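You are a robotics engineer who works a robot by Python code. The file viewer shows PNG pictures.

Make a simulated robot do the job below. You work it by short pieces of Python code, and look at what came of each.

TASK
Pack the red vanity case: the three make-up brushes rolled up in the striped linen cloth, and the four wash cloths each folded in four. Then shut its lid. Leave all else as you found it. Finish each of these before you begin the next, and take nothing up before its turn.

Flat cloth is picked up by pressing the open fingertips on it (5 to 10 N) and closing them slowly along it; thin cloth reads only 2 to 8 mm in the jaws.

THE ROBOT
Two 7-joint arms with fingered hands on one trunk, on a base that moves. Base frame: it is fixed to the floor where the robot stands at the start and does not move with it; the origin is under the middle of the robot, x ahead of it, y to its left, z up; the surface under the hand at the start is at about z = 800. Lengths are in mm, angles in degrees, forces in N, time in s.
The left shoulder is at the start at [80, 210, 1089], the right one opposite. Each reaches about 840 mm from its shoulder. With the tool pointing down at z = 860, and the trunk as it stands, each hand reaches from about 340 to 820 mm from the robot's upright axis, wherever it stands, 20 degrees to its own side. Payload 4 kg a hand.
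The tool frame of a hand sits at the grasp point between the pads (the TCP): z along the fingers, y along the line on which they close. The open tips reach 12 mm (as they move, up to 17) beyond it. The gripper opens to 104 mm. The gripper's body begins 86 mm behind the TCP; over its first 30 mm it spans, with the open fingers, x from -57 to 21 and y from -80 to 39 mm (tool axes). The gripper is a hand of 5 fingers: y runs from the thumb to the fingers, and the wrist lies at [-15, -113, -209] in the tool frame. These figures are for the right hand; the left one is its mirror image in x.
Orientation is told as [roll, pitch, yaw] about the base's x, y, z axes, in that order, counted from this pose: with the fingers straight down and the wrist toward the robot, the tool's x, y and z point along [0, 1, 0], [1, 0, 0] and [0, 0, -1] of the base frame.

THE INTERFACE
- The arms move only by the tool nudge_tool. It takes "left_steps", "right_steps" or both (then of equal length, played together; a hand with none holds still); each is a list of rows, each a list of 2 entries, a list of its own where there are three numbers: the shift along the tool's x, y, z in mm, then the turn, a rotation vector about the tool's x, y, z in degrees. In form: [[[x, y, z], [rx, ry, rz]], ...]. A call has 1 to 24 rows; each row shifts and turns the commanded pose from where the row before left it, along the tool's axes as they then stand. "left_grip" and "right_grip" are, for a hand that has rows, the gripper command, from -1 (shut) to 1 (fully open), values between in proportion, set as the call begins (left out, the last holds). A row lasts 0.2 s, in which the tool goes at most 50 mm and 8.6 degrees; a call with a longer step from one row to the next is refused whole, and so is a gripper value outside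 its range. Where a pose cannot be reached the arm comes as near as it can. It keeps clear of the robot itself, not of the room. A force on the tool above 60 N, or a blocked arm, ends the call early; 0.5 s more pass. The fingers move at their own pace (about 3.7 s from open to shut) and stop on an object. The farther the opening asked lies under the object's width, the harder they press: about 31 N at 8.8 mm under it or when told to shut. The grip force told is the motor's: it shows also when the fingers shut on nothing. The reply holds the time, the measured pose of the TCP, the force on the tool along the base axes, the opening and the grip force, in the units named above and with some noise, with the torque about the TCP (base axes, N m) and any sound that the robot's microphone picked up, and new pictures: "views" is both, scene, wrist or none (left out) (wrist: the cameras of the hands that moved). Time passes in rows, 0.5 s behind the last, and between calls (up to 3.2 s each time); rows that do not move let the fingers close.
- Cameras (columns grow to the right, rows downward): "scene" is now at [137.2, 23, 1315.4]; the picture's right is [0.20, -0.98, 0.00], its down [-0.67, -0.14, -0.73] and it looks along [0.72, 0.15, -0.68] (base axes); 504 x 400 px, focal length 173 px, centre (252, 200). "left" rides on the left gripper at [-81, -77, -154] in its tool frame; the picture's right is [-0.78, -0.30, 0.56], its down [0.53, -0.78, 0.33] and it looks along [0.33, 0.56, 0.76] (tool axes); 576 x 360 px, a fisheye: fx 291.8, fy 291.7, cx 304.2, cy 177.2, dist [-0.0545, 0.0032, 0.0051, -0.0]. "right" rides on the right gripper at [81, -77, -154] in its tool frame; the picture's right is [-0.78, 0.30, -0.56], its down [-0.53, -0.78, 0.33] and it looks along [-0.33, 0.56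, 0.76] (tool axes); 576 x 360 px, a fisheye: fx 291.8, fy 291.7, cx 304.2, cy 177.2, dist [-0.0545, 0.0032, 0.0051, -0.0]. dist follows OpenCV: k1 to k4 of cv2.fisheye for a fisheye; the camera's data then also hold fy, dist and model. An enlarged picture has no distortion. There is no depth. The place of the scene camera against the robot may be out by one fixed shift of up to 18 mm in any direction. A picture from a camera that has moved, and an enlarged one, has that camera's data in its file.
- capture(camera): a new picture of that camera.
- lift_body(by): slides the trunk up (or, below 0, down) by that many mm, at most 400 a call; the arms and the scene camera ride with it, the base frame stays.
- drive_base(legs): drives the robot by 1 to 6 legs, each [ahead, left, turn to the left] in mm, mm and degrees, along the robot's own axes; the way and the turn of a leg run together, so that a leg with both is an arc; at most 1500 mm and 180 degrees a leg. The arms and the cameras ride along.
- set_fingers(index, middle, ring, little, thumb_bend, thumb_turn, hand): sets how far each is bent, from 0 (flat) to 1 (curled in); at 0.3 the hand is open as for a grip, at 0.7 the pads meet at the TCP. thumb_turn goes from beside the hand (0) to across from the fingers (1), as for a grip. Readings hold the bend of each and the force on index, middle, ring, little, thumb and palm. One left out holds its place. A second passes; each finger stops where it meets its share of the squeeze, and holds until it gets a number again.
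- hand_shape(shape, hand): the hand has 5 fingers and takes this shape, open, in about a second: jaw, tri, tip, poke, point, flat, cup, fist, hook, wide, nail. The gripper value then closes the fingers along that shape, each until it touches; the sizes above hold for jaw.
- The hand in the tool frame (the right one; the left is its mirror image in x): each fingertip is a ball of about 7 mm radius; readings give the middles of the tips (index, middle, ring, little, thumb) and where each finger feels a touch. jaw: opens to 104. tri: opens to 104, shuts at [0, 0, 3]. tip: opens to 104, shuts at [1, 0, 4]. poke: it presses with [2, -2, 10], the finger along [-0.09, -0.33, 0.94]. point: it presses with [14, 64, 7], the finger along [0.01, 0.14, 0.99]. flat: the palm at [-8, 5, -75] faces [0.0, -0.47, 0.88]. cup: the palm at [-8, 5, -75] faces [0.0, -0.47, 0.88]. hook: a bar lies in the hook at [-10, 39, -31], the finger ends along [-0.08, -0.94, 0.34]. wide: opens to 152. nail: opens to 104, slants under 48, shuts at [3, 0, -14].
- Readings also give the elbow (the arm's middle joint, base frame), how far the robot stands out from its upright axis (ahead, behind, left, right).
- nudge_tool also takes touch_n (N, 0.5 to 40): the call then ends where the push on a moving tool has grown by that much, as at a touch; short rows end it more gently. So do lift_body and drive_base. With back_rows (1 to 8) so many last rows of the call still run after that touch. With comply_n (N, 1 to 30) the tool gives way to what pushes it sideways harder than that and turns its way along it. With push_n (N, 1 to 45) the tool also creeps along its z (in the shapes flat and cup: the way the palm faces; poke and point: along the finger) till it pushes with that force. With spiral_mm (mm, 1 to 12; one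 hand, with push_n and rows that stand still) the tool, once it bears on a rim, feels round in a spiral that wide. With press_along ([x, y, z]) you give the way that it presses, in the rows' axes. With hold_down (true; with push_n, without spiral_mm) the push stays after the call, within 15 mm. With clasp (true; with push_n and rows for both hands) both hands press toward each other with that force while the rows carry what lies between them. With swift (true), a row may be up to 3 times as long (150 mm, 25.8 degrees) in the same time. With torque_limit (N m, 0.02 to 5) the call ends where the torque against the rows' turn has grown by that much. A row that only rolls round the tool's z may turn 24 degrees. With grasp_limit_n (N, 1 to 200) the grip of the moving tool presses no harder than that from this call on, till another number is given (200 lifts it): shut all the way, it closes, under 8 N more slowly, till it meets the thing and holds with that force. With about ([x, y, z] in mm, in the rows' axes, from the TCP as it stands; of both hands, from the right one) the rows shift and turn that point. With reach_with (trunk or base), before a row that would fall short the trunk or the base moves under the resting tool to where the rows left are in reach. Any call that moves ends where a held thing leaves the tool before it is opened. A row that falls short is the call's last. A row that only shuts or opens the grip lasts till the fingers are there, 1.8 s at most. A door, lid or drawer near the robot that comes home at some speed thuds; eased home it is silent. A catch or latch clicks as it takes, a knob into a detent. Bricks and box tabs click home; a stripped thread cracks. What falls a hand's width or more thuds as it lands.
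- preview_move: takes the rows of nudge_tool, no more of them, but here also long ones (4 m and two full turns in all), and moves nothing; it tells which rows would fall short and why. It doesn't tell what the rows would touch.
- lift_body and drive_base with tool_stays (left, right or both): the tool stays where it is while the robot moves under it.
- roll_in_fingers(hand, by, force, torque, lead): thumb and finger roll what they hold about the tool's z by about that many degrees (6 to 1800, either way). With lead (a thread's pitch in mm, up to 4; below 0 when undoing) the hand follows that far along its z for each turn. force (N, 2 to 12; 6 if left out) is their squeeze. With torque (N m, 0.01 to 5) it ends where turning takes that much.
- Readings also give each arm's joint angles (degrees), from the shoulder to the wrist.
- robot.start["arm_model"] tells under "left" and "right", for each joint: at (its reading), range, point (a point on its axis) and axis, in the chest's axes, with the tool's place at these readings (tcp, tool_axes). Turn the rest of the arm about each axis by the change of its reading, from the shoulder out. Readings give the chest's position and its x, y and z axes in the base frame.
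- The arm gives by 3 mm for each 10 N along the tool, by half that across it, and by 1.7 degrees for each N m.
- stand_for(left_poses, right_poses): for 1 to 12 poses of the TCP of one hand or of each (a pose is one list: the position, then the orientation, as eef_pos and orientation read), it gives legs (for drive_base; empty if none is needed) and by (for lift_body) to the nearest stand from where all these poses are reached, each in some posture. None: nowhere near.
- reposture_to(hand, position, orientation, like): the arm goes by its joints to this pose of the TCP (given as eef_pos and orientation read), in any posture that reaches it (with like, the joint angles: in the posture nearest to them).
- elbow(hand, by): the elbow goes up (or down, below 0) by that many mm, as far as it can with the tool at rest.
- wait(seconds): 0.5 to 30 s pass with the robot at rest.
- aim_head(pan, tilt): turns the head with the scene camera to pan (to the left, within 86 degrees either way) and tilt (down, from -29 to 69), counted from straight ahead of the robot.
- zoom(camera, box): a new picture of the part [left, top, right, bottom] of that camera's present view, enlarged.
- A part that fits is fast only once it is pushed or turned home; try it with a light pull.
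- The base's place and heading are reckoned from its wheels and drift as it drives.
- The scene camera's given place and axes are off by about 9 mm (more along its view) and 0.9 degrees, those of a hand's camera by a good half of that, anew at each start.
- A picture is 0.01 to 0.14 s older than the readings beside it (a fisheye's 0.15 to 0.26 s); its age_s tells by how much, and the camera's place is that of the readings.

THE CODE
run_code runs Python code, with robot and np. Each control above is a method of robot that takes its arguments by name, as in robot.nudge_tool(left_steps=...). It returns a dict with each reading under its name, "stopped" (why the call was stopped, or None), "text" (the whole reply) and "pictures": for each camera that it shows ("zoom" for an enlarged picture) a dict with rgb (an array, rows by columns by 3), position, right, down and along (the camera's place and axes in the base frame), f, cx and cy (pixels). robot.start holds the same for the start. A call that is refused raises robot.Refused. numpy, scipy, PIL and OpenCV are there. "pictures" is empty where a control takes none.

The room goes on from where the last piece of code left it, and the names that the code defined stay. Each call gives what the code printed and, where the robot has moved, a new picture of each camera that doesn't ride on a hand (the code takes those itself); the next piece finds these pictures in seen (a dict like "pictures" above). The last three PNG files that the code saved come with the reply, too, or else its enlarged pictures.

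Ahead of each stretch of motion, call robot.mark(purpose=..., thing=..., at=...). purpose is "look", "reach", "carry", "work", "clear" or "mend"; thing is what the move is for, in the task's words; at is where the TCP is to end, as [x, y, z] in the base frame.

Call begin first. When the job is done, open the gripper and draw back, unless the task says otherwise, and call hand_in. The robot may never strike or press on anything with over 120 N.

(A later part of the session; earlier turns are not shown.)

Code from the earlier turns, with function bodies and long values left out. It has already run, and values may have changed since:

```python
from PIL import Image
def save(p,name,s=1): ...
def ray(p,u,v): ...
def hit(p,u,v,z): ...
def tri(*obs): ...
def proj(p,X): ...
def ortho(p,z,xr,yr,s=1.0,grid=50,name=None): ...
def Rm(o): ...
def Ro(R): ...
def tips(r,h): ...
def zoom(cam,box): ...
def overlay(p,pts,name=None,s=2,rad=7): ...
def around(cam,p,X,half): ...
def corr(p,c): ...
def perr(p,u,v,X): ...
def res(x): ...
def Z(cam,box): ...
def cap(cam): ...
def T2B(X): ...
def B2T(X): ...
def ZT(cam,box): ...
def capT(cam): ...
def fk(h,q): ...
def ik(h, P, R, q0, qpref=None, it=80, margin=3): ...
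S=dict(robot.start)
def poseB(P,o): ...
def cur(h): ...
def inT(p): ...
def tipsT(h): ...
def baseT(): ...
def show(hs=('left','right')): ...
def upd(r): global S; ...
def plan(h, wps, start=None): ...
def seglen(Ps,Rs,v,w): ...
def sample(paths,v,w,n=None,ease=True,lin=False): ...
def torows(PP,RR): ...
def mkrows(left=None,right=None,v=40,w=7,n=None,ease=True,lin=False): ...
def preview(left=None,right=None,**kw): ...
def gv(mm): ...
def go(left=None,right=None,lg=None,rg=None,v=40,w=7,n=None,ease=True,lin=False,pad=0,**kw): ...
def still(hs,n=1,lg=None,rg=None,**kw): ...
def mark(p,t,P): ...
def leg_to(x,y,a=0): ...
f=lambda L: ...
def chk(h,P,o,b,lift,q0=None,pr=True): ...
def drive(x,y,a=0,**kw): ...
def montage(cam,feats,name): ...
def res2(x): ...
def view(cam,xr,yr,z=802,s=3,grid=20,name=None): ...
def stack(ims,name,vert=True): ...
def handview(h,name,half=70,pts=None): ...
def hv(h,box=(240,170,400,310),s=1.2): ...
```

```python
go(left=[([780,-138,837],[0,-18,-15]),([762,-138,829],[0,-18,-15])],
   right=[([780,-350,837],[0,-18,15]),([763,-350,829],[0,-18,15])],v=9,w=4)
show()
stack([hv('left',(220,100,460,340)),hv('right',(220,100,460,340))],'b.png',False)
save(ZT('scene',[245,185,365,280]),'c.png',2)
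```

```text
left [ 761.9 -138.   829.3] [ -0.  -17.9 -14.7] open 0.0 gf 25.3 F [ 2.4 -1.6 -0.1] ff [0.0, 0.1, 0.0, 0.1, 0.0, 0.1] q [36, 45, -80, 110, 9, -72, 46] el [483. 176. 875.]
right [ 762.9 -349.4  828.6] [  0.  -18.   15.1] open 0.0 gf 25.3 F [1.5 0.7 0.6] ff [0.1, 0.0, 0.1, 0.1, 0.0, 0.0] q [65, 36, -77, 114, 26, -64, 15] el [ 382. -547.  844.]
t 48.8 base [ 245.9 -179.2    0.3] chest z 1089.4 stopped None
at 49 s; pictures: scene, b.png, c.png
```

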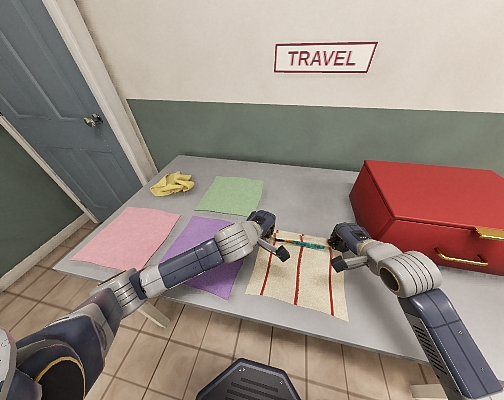

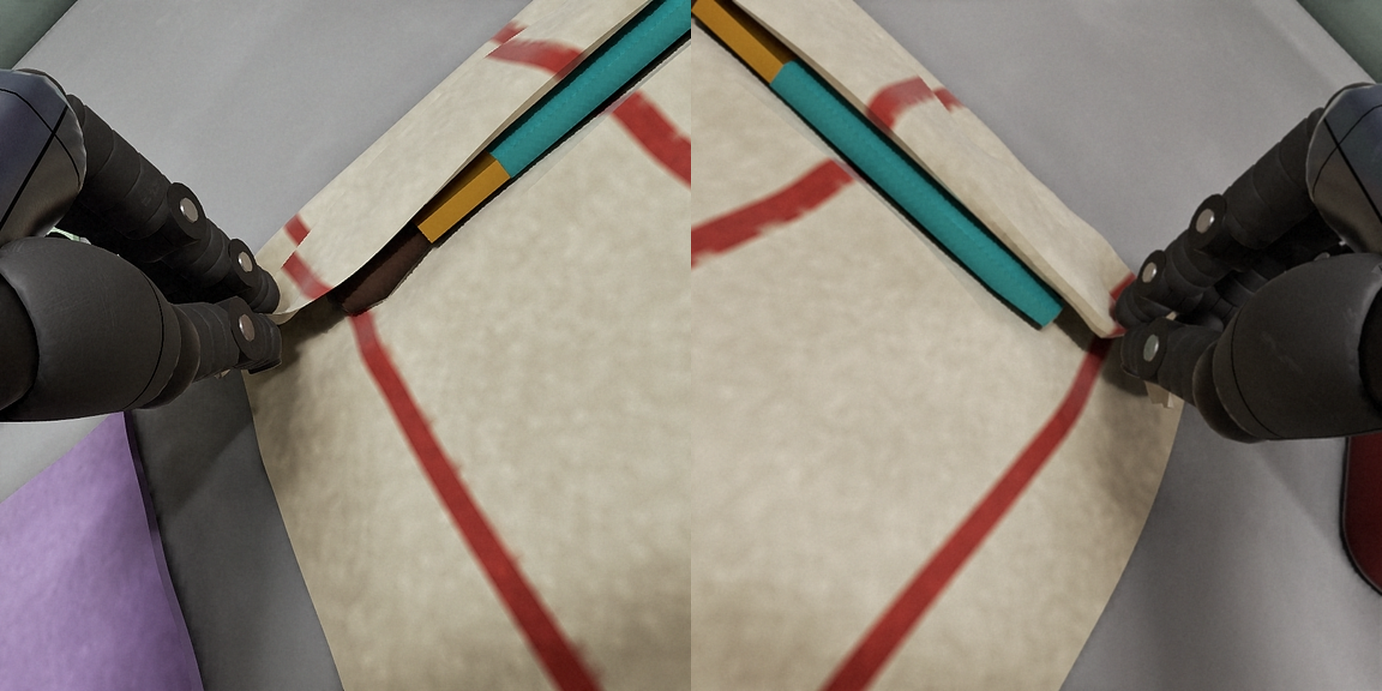

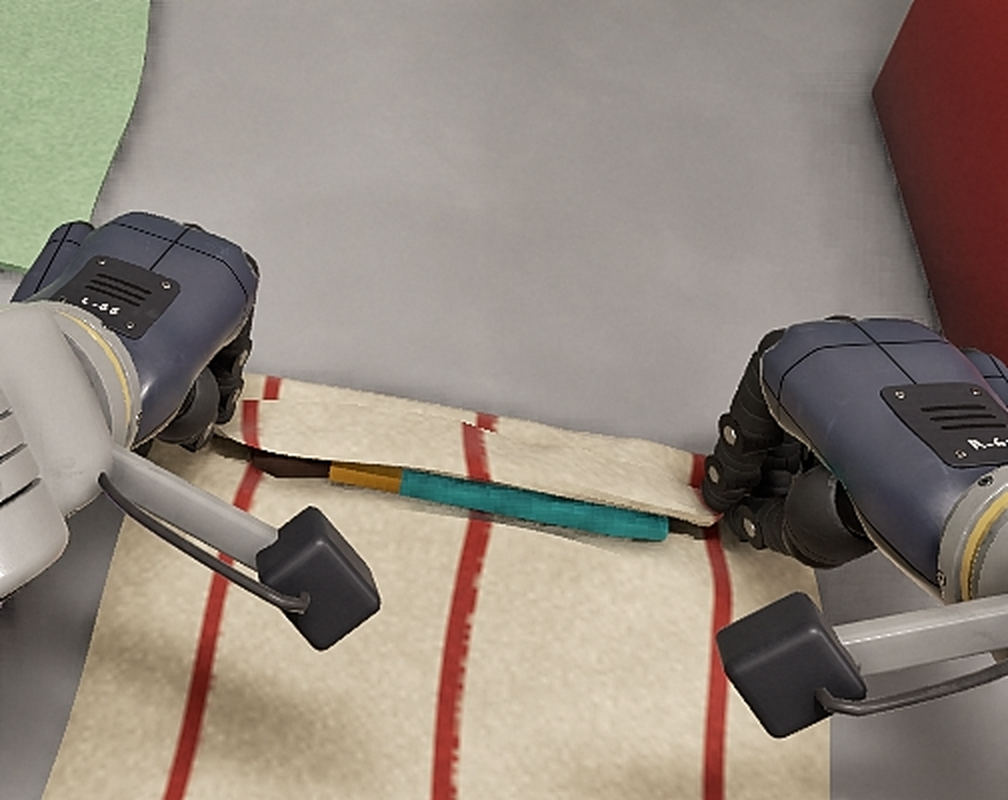

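```python
go(left=[([745,-138,826],[0,-15,-15]),([734,-138,818],[0,-12,-15])],
   right=[([746,-350,826],[0,-15,15]),([736,-350,818],[0,-12,15])],v=8,w=4)
show()
stack([hv('left',(220,100,460,340)),hv('right',(220,100,460,340))],'b.png',False)
save(ZT('scene',[245,195,365,290]),'c.png',2)
view('scene',(680,840),(-400,-100),812,3.5,name='a.png')
```

```text
left [ 734.2 -138.2  818.2] [  0.  -12.  -15.2] open 0.0 gf 25.0 F [ 2.6 -0.4  0.2] ff [0.0, 0.0, 0.1, 0.0, 0.1, 0.0] q [35, 45, -80, 112, 13, -78, 46] el [484. 173. 873.]
right [ 736.1 -349.5  817.9] [  0.1 -12.1  15. ] open 0.0 gf 24.5 F [ 0.7 -0.7  1. ] ff [0.1, 0.0, 0.0, 0.0, 0.0, 0.1] q [66, 37, -79, 117, 27, -71, 17] el [ 382. -552.  846.]
t 50.2 base [ 245.9 -179.2    0.3] chest z 1088.3 stopped None
at 50 s; pictures: scene, b.png, c.png, a.png
```

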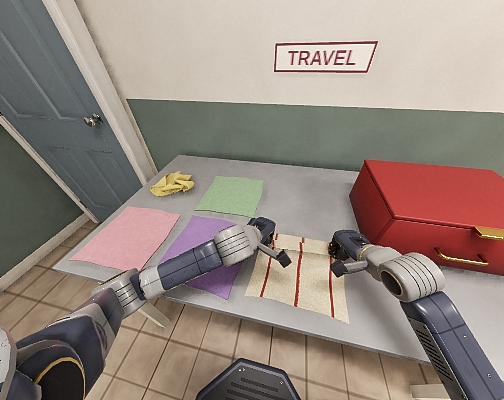

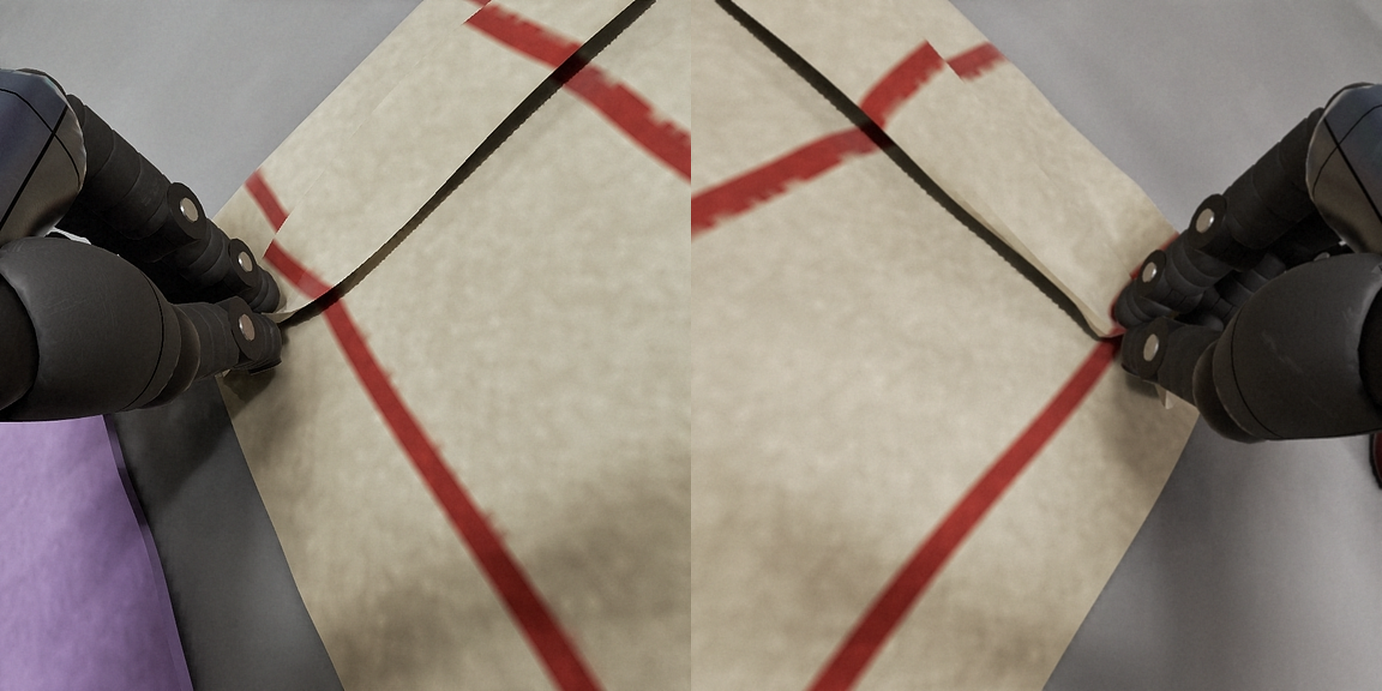

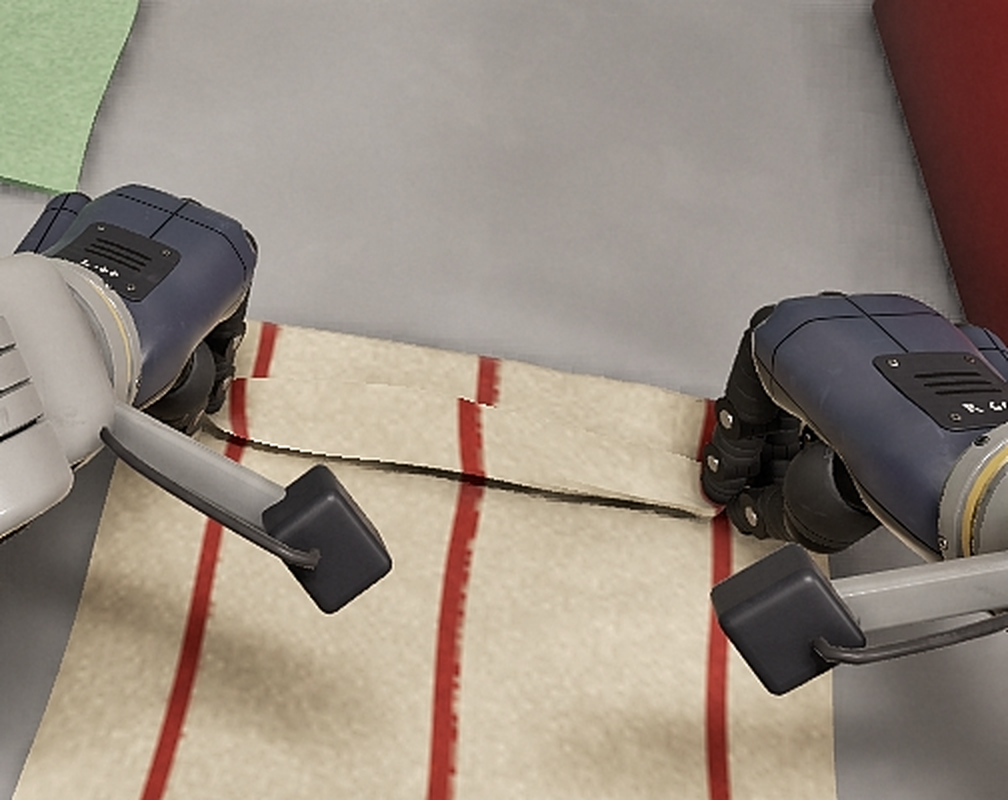

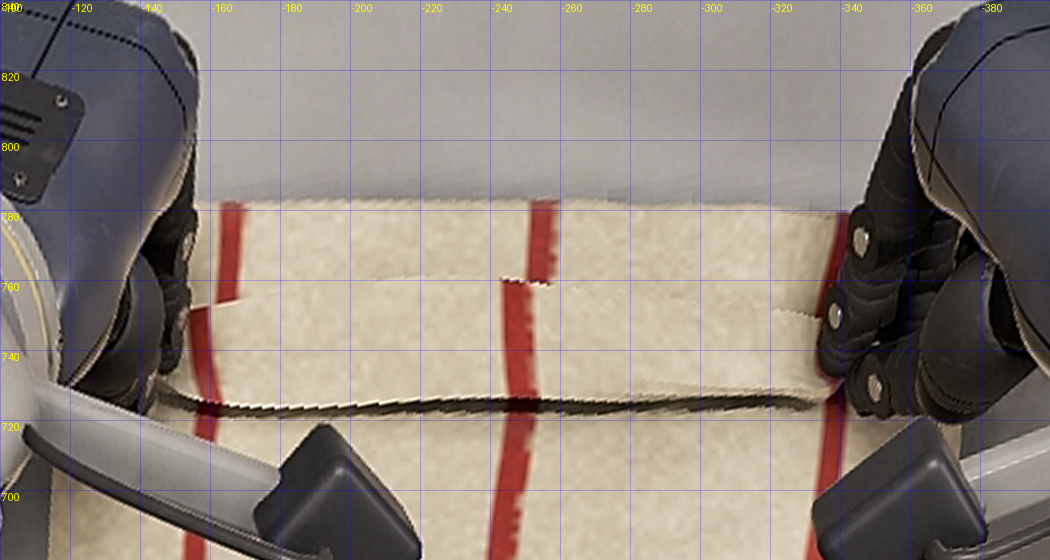

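```python
mark('clear','linen cloth',[735,-350,890])
still(['left','right'],n=2,lg=30,rg=30)
upd(robot.lift_body(by=70)); show()
save(ZT('scene',[230,195,380,314]),'c.png',2)
view('scene',(500,840),(-420,-80),806,3,name='a.png')
stack([Image.fromarray(capT(h)['rgb']).resize((864,540)) for h in('left','right')],'b.png')
```

```text
left [ 734.4 -138.8  886.3] [  0.1 -12.  -15.2] open 31.5 gf 0.0 F [ 0.8 -0.5 -0.9] ff [0.0, 0.0, 0.1, 0.0, 0.0, 0.1] q [35, 45, -81, 112, 13, -78, 46] el [484. 174. 945.]
right [ 736.5 -350.3  887.2] [  0.1 -12.1  15. ] open 30.4 gf 0.1 F [0.9 0.8 0. ] ff [0.0, 0.0, 0.1, 0.1, 0.0, 0.0] q [66, 37, -79, 117, 27, -70, 17] el [ 380. -552.  916.]
t 53.9 base [ 245.9 -179.2    0.3] chest z 1159.2 stopped None
at 54 s; pictures: scene, c.png, a.png, b.png
```

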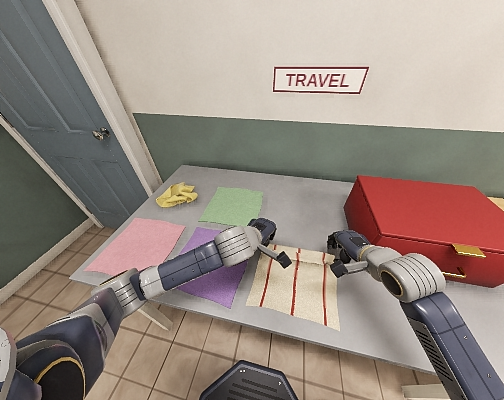

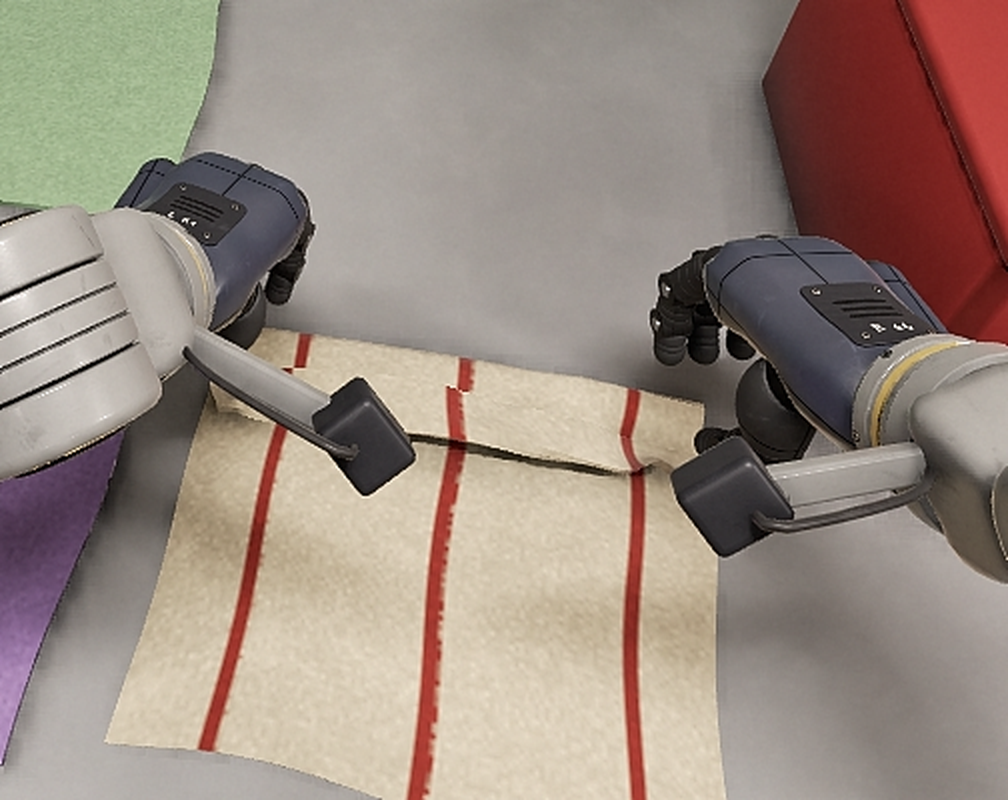

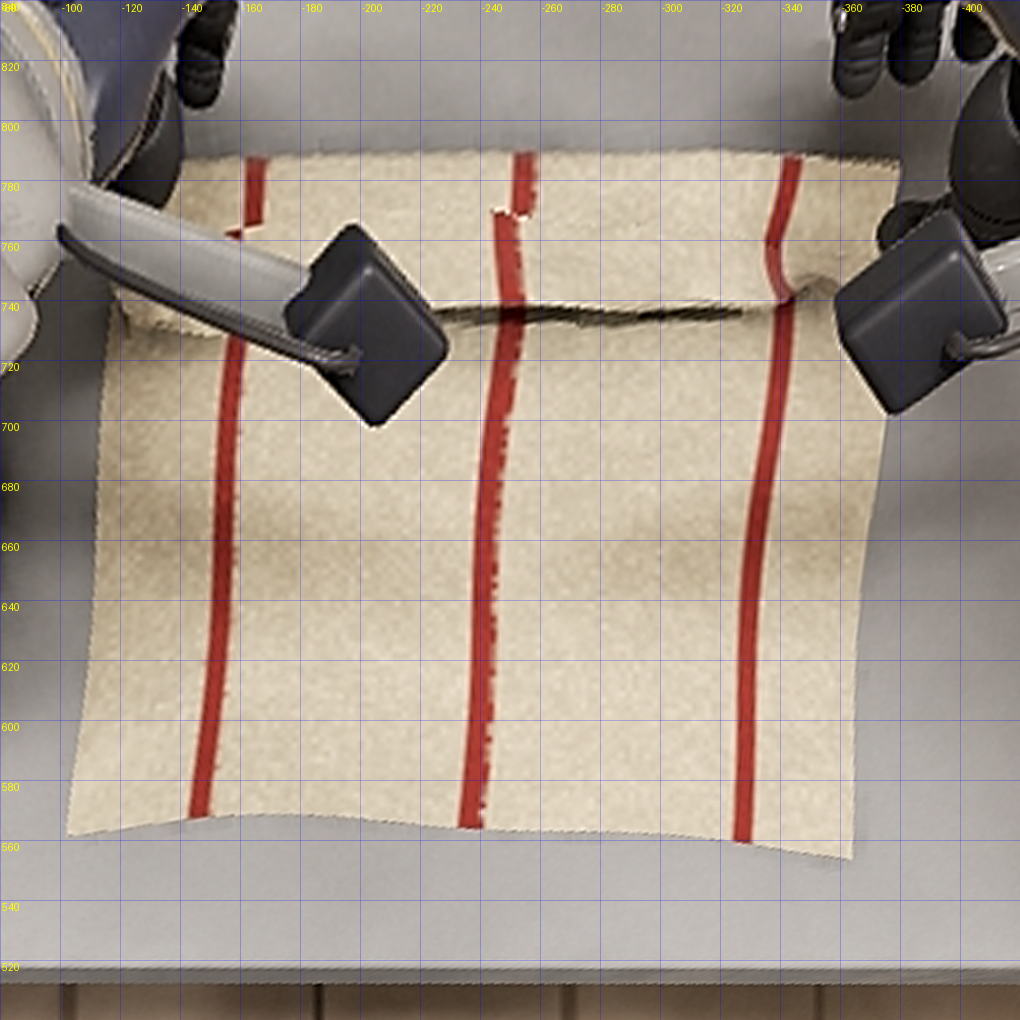

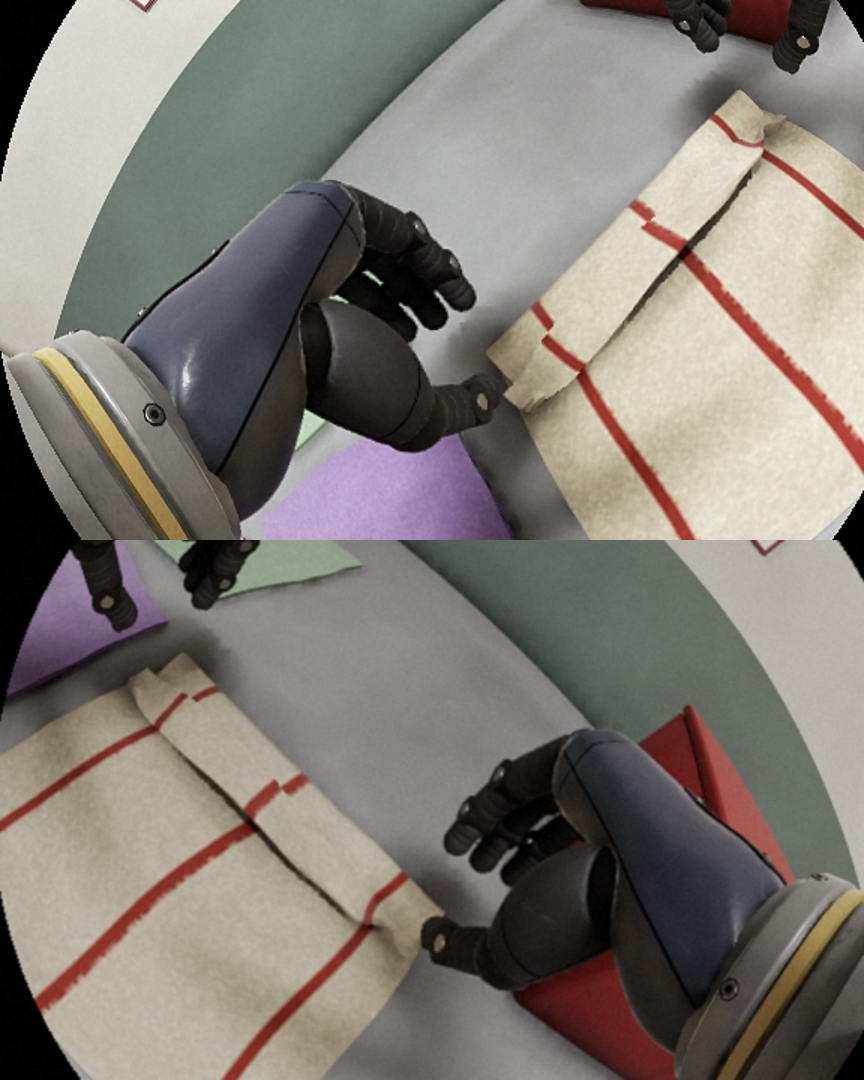

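```python
Lw=[([660,-134,868],[0,-3,-15]),([594,-131,845],[0,0,-15]),([593,-131,814],[0,0,-15])]
Rw=[([655,-343,868],[0,-3,15]),([586,-339,845],[0,0,15]),([585,-339,813],[0,0,15])]
r=preview(left=Lw,right=Rw)
chk('left',*Lw[-1],baseT(),70); chk('right',*Rw[-1],baseT(),70);
```

```text
every row is in reach
left fingertips at the last pose, as now bent (base frame): [[631.0, 3.0, 811.0], [630.0, 20.0, 811.0], [631.0, 36.0, 815.0], [635.0, 52.0, 827.0], [585.0, 11.0, 812.0]]
right fingertips at the last pose, as now bent (base frame): [[663.0, -179.0, 809.0], [671.0, -194.0, 809.0], [679.0, -209.0, 812.0], [687.0, -221.0, 825.0], [626.0, -206.0, 810.0]]
l [ 593 -131  814] [  0   0 -15] OK [  47   46 -112  125    9  -85   66] el [459. 205. 958.] wr [ 484.  -87. 1023.]
r [ 585 -339  813] [ 0  0 15] OK [  83   58 -126  133   15  -65   52] el [ 341. -651. 1010.] wr [ 476. -383. 1022.]
at 54 s; pictures: scene
```

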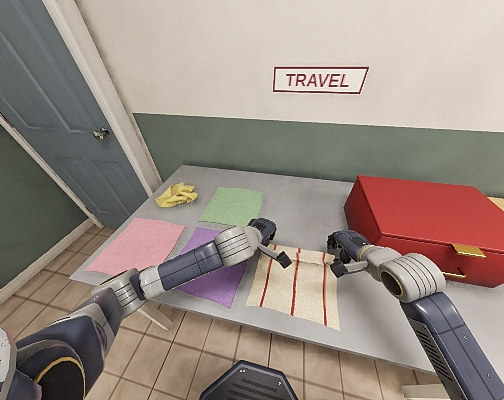

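```python
mark('reach','near corners of the linen cloth',[585,-339,813])
Lw[-1]=([593,-131,822],[0,0,-15]); Rw[-1]=([585,-339,821],[0,0,15])
go(left=Lw,right=Rw,lg=27,rg=27,v=32); show(); print(tipsT('left').round(),tipsT('right').round())
stack([view('left',(530,650),(-250,-80),801,4),view('right',(530,650),(-400,-230),801,4)],'a.png',False)
```

```text
left [ 592.9 -130.9  822.4] [ -0.1  -0.1 -15.1] open 25.3 gf 0.0 F [ 1.3 -1.2  0.3] ff [0.0, 0.0, 0.0, 0.1, 0.0, 0.0] q [52, 35, -108, 126, 4, -88, 54] el [420. 188. 917.]
right [ 584.5 -338.4  821.4] [ 0.1 -0.2 14.7] open 27.6 gf 0.2 F [ 1.  -0.1  0.2] ff [0.1, 0.1, 0.0, 0.0, 0.0, 0.1] q [96, 43, -124, 134, 16, -71, 33] el [ 288. -595.  948.]
t 55.8 base [ 245.9 -179.2    0.3] chest z 1158.3 stopped None
[[ 611. -142.  818.]
 [ 616. -126.  818.]
 [ 621. -111.  822.]
 [ 626.  -96.  834.]
 [ 573. -125.  819.]] [[ 603. -327.  817.]
 [ 607. -344.  817.]
 [ 612. -360.  820.]
 [ 617. -373.  834.]
 [ 564. -345.  818.]]
at 56 s; pictures: scene, a.png
```

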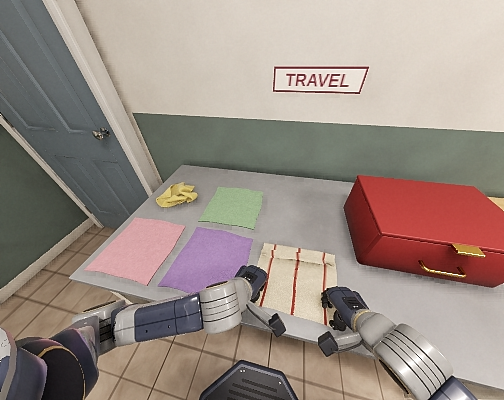

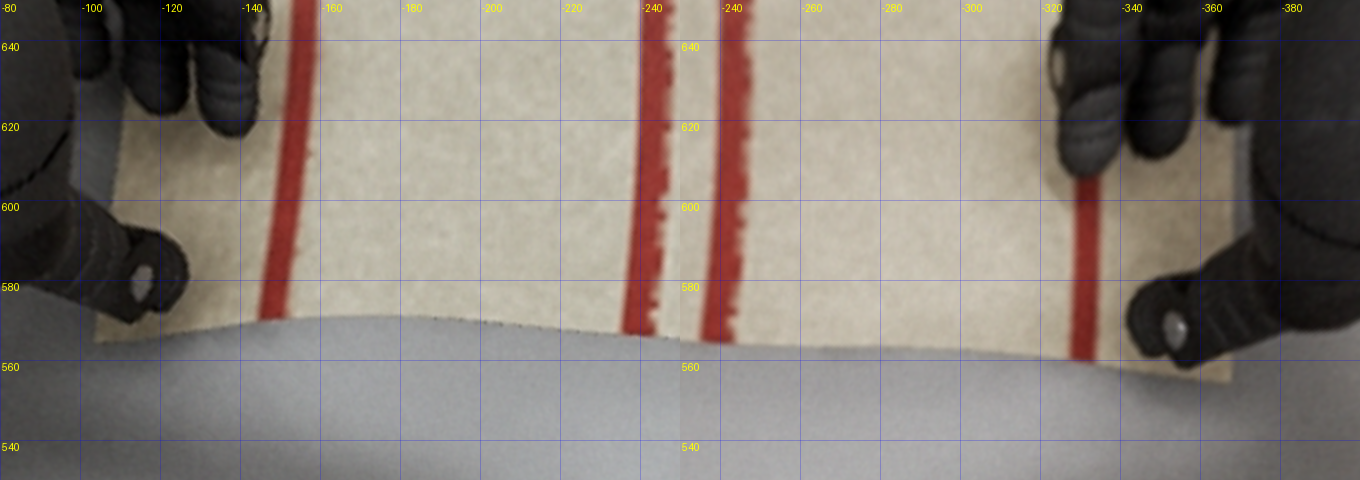

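```python
def pinch(hs,push=7,n=5,lim=25):
    still(hs,n=2,push_n=push)
    still(hs,n=n,lg=0 if 'left' in hs else None,rg=0 if 'right' in hs else None,push_n=push,grasp_limit_n=lim); show(hs)
mark('work','linen cloth: pinch its near edge',[581,-339,812])
go(left=[([589,-131,814],[0,0,-15])],right=[([581,-339,813],[0,0,15])],n=2,ease=False)
pinch(['left','right'])
stack([hv('left'),hv('right')],'a.png',False)
mark('work','linen cloth: wrap it over the brushes',[850,-345,825])
go(left=[([594,-131,838],[0,0,-15]),([625,-133,872],[0,0,-15])],right=[([586,-339,838],[0,0,15]),([620,-341,872],[0,0,15])],v=18)
show()
stack([Image.fromarray(capT(h)['rgb']).resize((864,540)) for h in('left','right')],'b.png')
```

```text
left [ 588.8 -132.2  813. ] [ -0.2  -0.2 -15.1] open 0.0 gf 25.0 F [ 0.5 -1.8  6.4] ff [0.0, 0.1, 0.1, 0.1, 0.5, 0.0] q [54, 35, -112, 125, 3, -86, 55] el [416. 192. 918.]
right [ 581.  -338.9  812.3] [-0.3 -0.1 15.4] open 0.0 gf 25.0 F [1.5 0.5 9.3] ff [0.0, 4.1, 0.1, 0.1, 0.1, 0.1] q [94, 47, -127, 133, 15, -68, 37] el [ 294. -609.  963.]
t 60.4 base [ 245.9 -179.2    0.3] chest z 1158.5 stopped None
left [ 625.8 -132.7  869.6] [  0.2   0.1 -15.1] open 0.0 gf 25.0 F [-1.1 -1.5 -1.9] ff [0.0, 0.0, 0.0, 0.0, 0.1, 0.0] q [38, 38, -86, 125, 14, -96, 48] el [458. 165. 922.]
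right [ 620.  -341.3  867.5] [ 0.3  0.2 14.9] open 0.0 gf 24.5 F [-1.9 -1.9 -0.7] ff [0.0, 0.0, 0.1, 0.0, 0.1, 0.0] q [77, 50, -101, 132, 30, -79, 37] el [ 360. -614.  969.]
t 63.0 base [ 245.9 -179.2    0.3] chest z 1158.8 stopped None
at 63 s; pictures: scene, a.png, b.png
```

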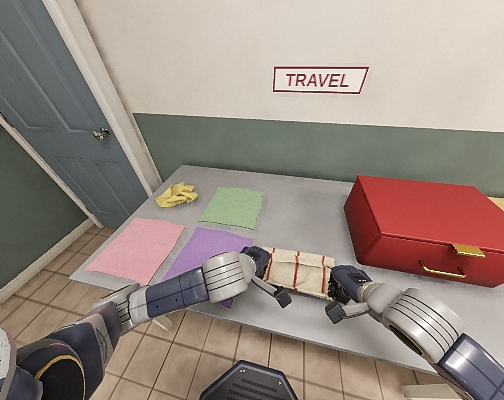

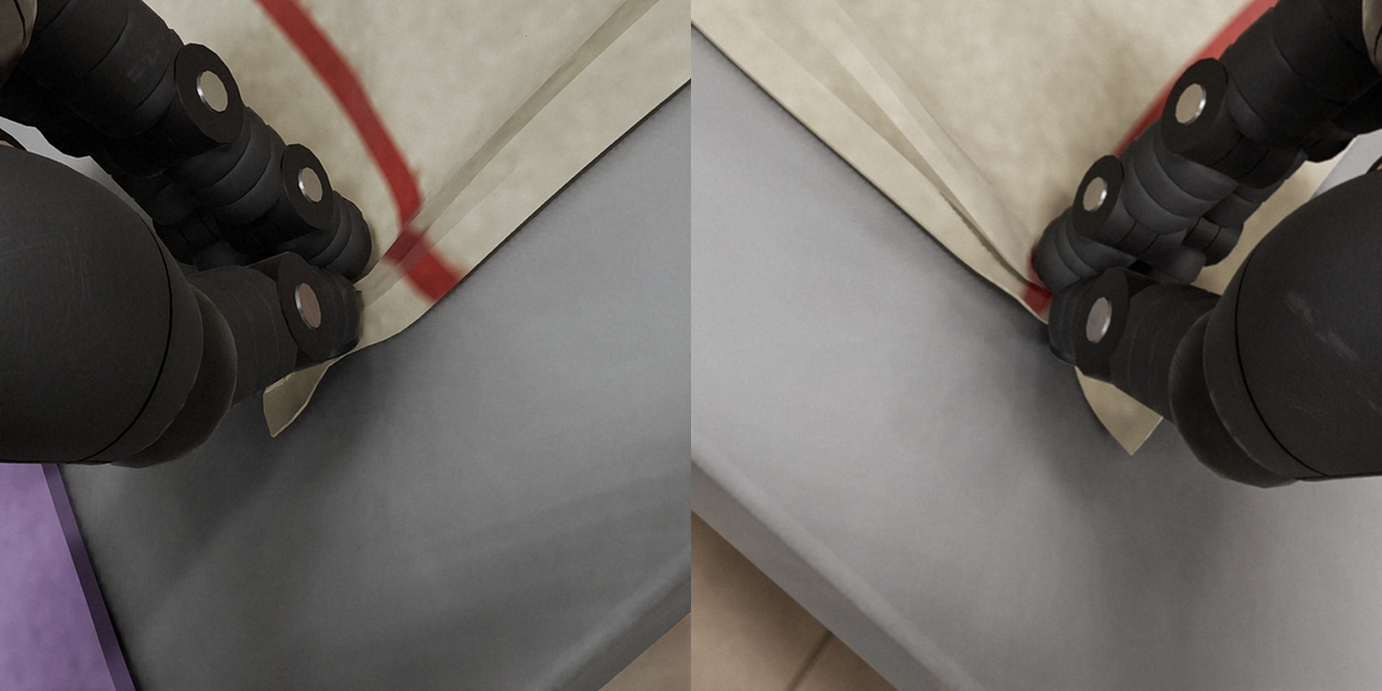

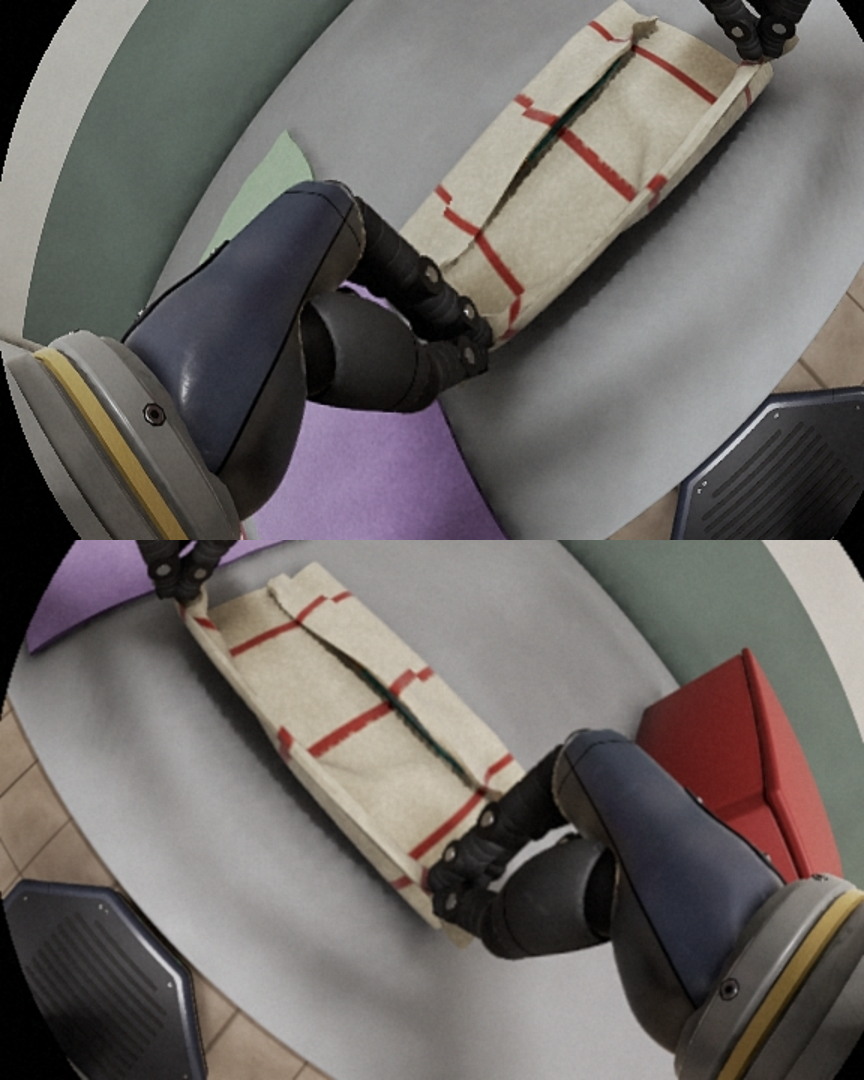

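```python
go(left=[([690,-136,902],[0,0,-15]),([760,-139,893],[0,0,-15]),([818,-141,845],[0,0,-15])],right=[([692,-343,905],[0,0,15]),([768,-346,897],[0,0,15]),([830,-349,845],[0,0,15])],v=20)
show()
stack([Image.fromarray(capT(h)['rgb']).resize((864,540)) for h in('left','right')],'b.png')
save(ZT('scene',[230,195,380,314]),'c.png',2)
view('scene',(680,880),(-420,-80),812,3,name='a.png')
```

```text
left [ 818.1 -139.9  844.6] [  0.2   0.2 -14.6] open 0.0 gf 25.0 F [ 0.5 -2.3 -0.2] ff [0.0, 0.0, 0.1, 0.0, 0.0, 0.0] q [21, 52, -67, 84, 28, -74, 35] el [536. 137. 969.]
right [ 830.1 -350.   845.4] [-0.2  0.  14.9] open 0.0 gf 24.6 F [0.7 0.5 1.7] ff [0.0, 0.1, 0.0, 0.0, 0.0, 0.1] q [44, 59, -77, 86, 44, -64, 23] el [ 495. -575.  999.]
t 66.6 base [ 245.9 -179.2    0.3] chest z 1158.0 stopped None
at 67 s; pictures: scene, b.png, c.png, a.png
```

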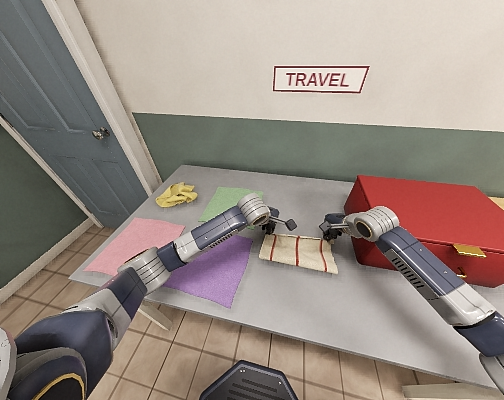

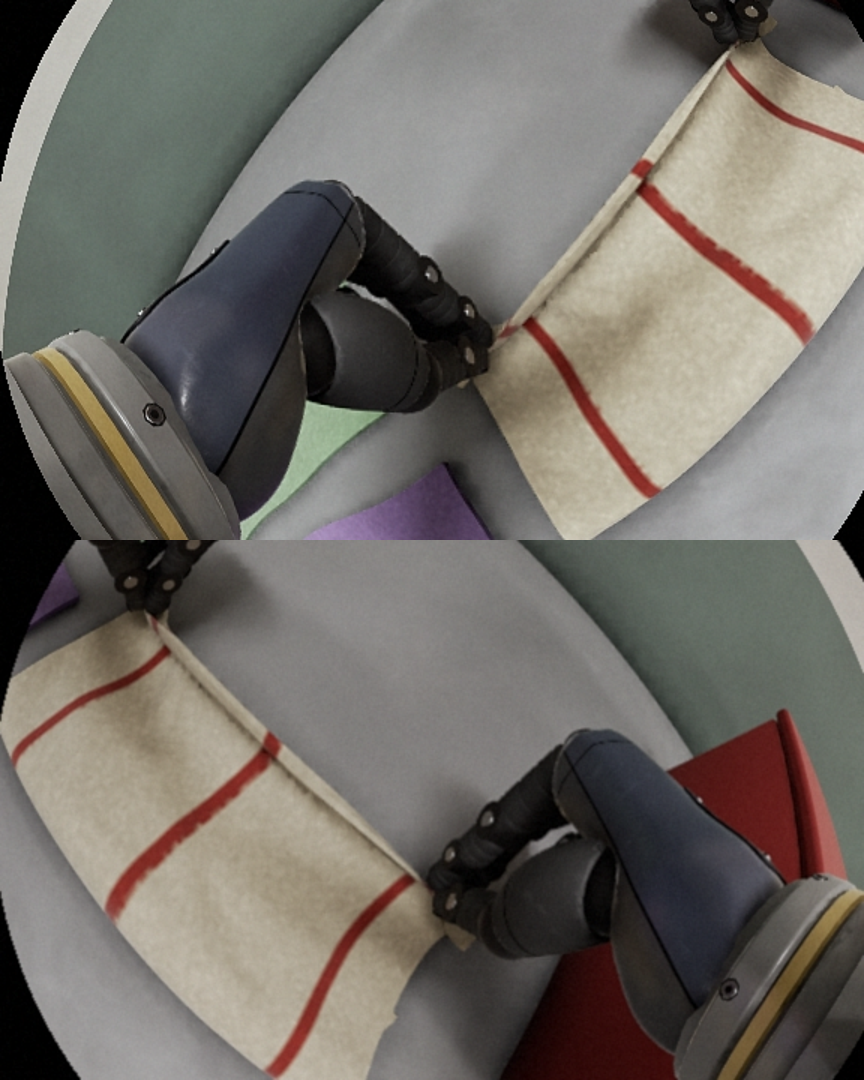

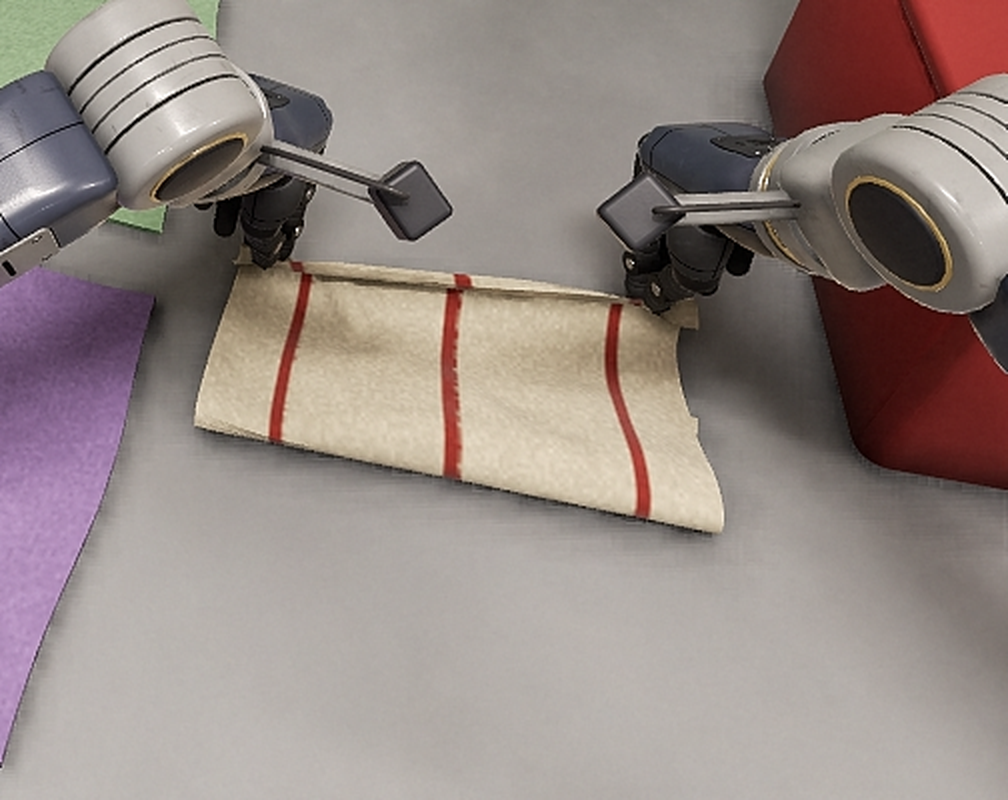

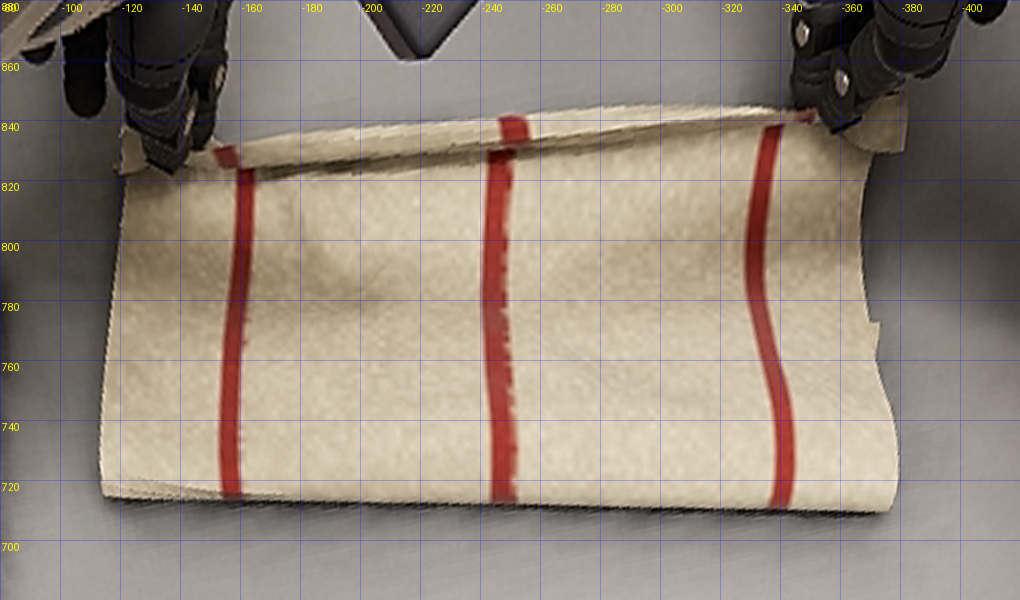

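```python
go(left=[([838,-141,830],[0,0,-15]),([851,-141,819],[0,0,-15])],right=[([855,-350,830],[0,0,15]),([871,-350,819],[0,0,15])],v=10)
show()
save(ZT('scene',[230,195,380,314]),'c.png',2)
stack([view('scene',(700,900),(-420,-80),812,3)],'a.png')
stack([Image.fromarray(capT(h)['rgb']).resize((864,540)) for h in('left','right')],'b.png')
```

```text
left [ 851.1 -141.4  818.9] [ -0.1  -0.2 -15.1] open 0.0 gf 25.0 F [ 0.6 -2.  -0.3] ff [0.0, 0.1, 0.1, 0.0, 0.0, 0.0] q [18, 53, -65, 74, 28, -66, 32] el [543. 125. 971.]
right [ 871.3 -349.5  819.2] [ 0.4  0.1 15. ] open 0.0 gf 24.7 F [-1.5 -1.   1.8] ff [0.1, 0.0, 0.0, 0.1, 0.0, 0.0] q [38, 59, -75, 73, 46, -58, 18] el [ 516. -555. 1000.]
t 68.4 base [ 245.9 -179.2    0.3] chest z 1158.0 stopped None
at 68 s; pictures: scene, c.png, a.png, b.png
```

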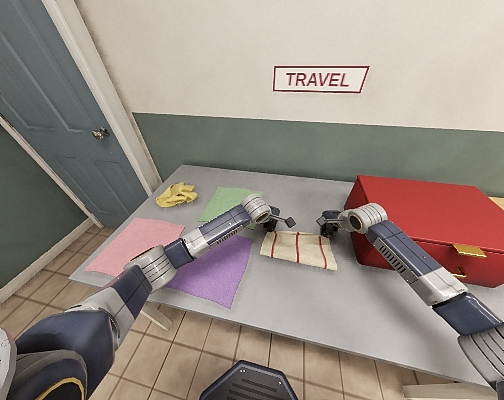

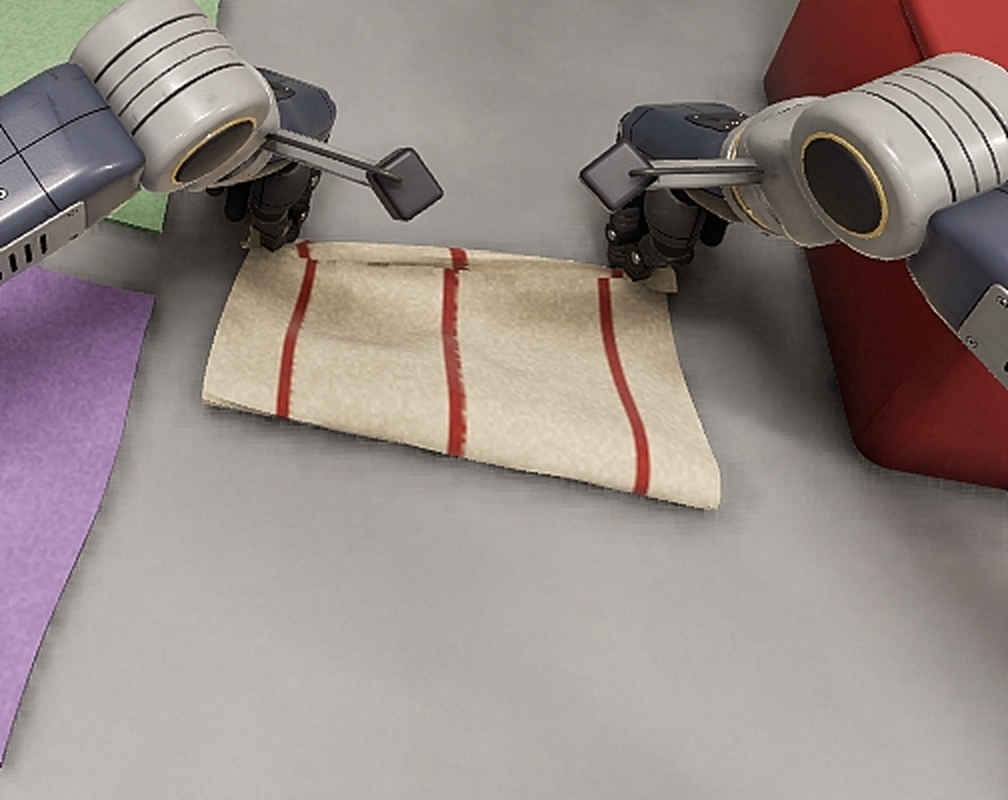

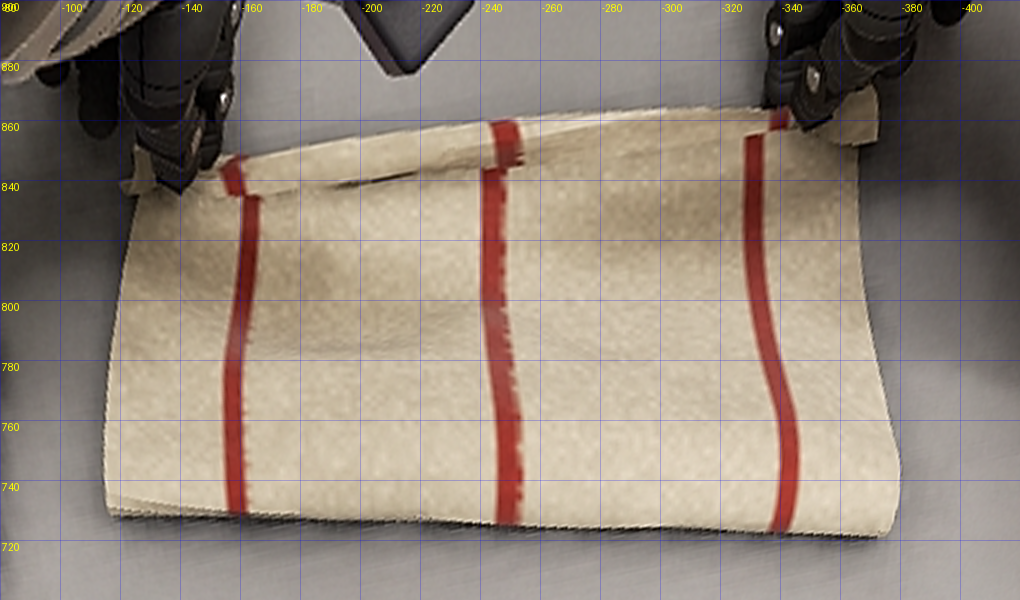

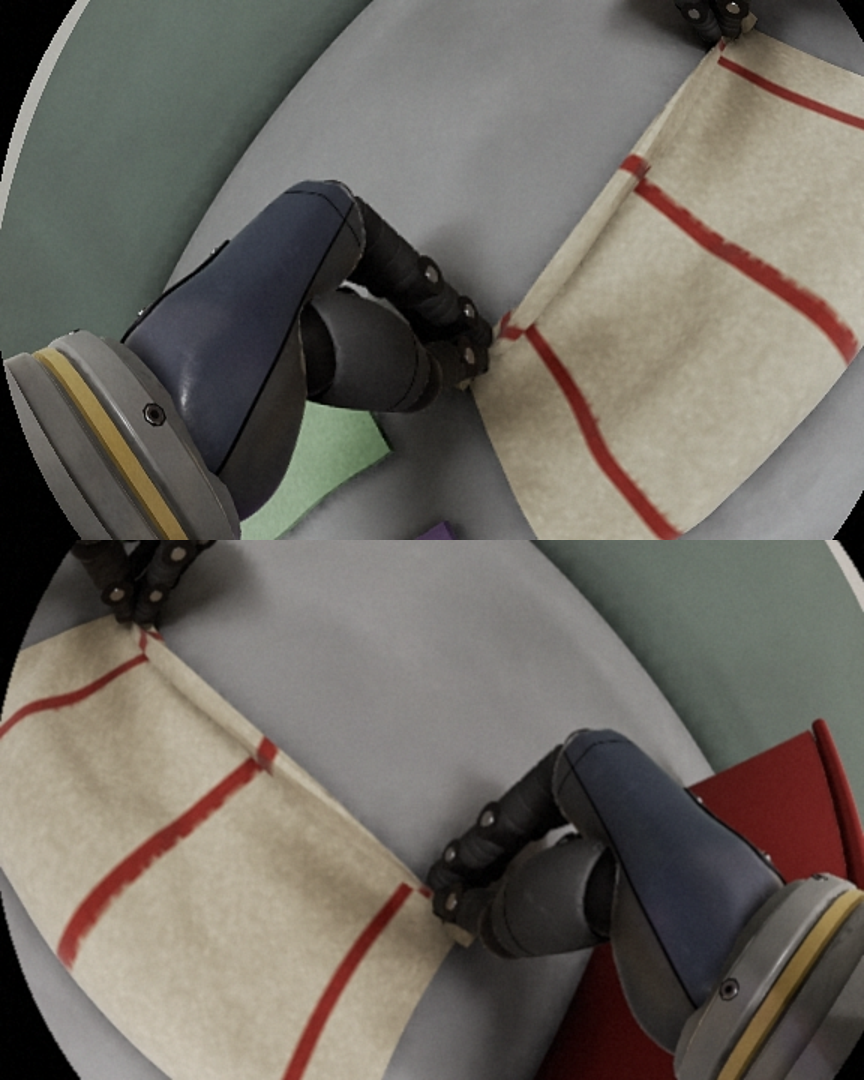

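```python
go(left=[([859,-141,816],[0,0,-15])],right=[([885,-350,816],[0,0,15])],n=2,ease=False)
still(['left','right'],n=2,lg=28,rg=28)
mark('reach','bundle of brushes in the linen cloth',[757,-238,860])
go(left=[([860,-138,845],[0,0,-15]),([830,-60,890],[0,0,-10]),([770,20,920],[0,0,-5])],right=[([885,-349,845],[0,0,15]),([830,-310,875],[0,0,8]),([757,-240,868],[0,0,0])],rg=76,v=30)
show()
save(ZT('scene',[230,195,380,314]),'c.png',2)
stack([view('scene',(700,900),(-420,-80),812,3),view('right',(700,900),(-420,-80),812,3)],'a.png')
stack([Image.fromarray(capT(h)['rgb']).resize((864,540)) for h in('left','right')],'b.png')
```

```text
left [770.5  20.1 920.9] [ 0.1  0.1 -5.1] open 29.2 gf 0.0 F [ 0.5  0.5 -0.7] ff [0.1, 0.0, 0.0, 0.0, 0.0, 0.1] q [47, 52, -62, 105, 35, -89, 28] el [470. 217. 968.]
right [ 757.1 -239.3  866.9] [-0.2 -0.3  0.1] open 75.4 gf 0.2 F [ 0.5 -1.  -0.6] ff [0.1, 0.0, 0.0, 0.0, 0.0, 0.0] q [28, 57, -80, 100, 25, -87, 62] el [ 537. -518.  992.]
t 72.9 base [ 245.9 -179.2    0.3] chest z 1158.8 stopped None
at 73 s; pictures: scene, c.png, a.png, b.png
```

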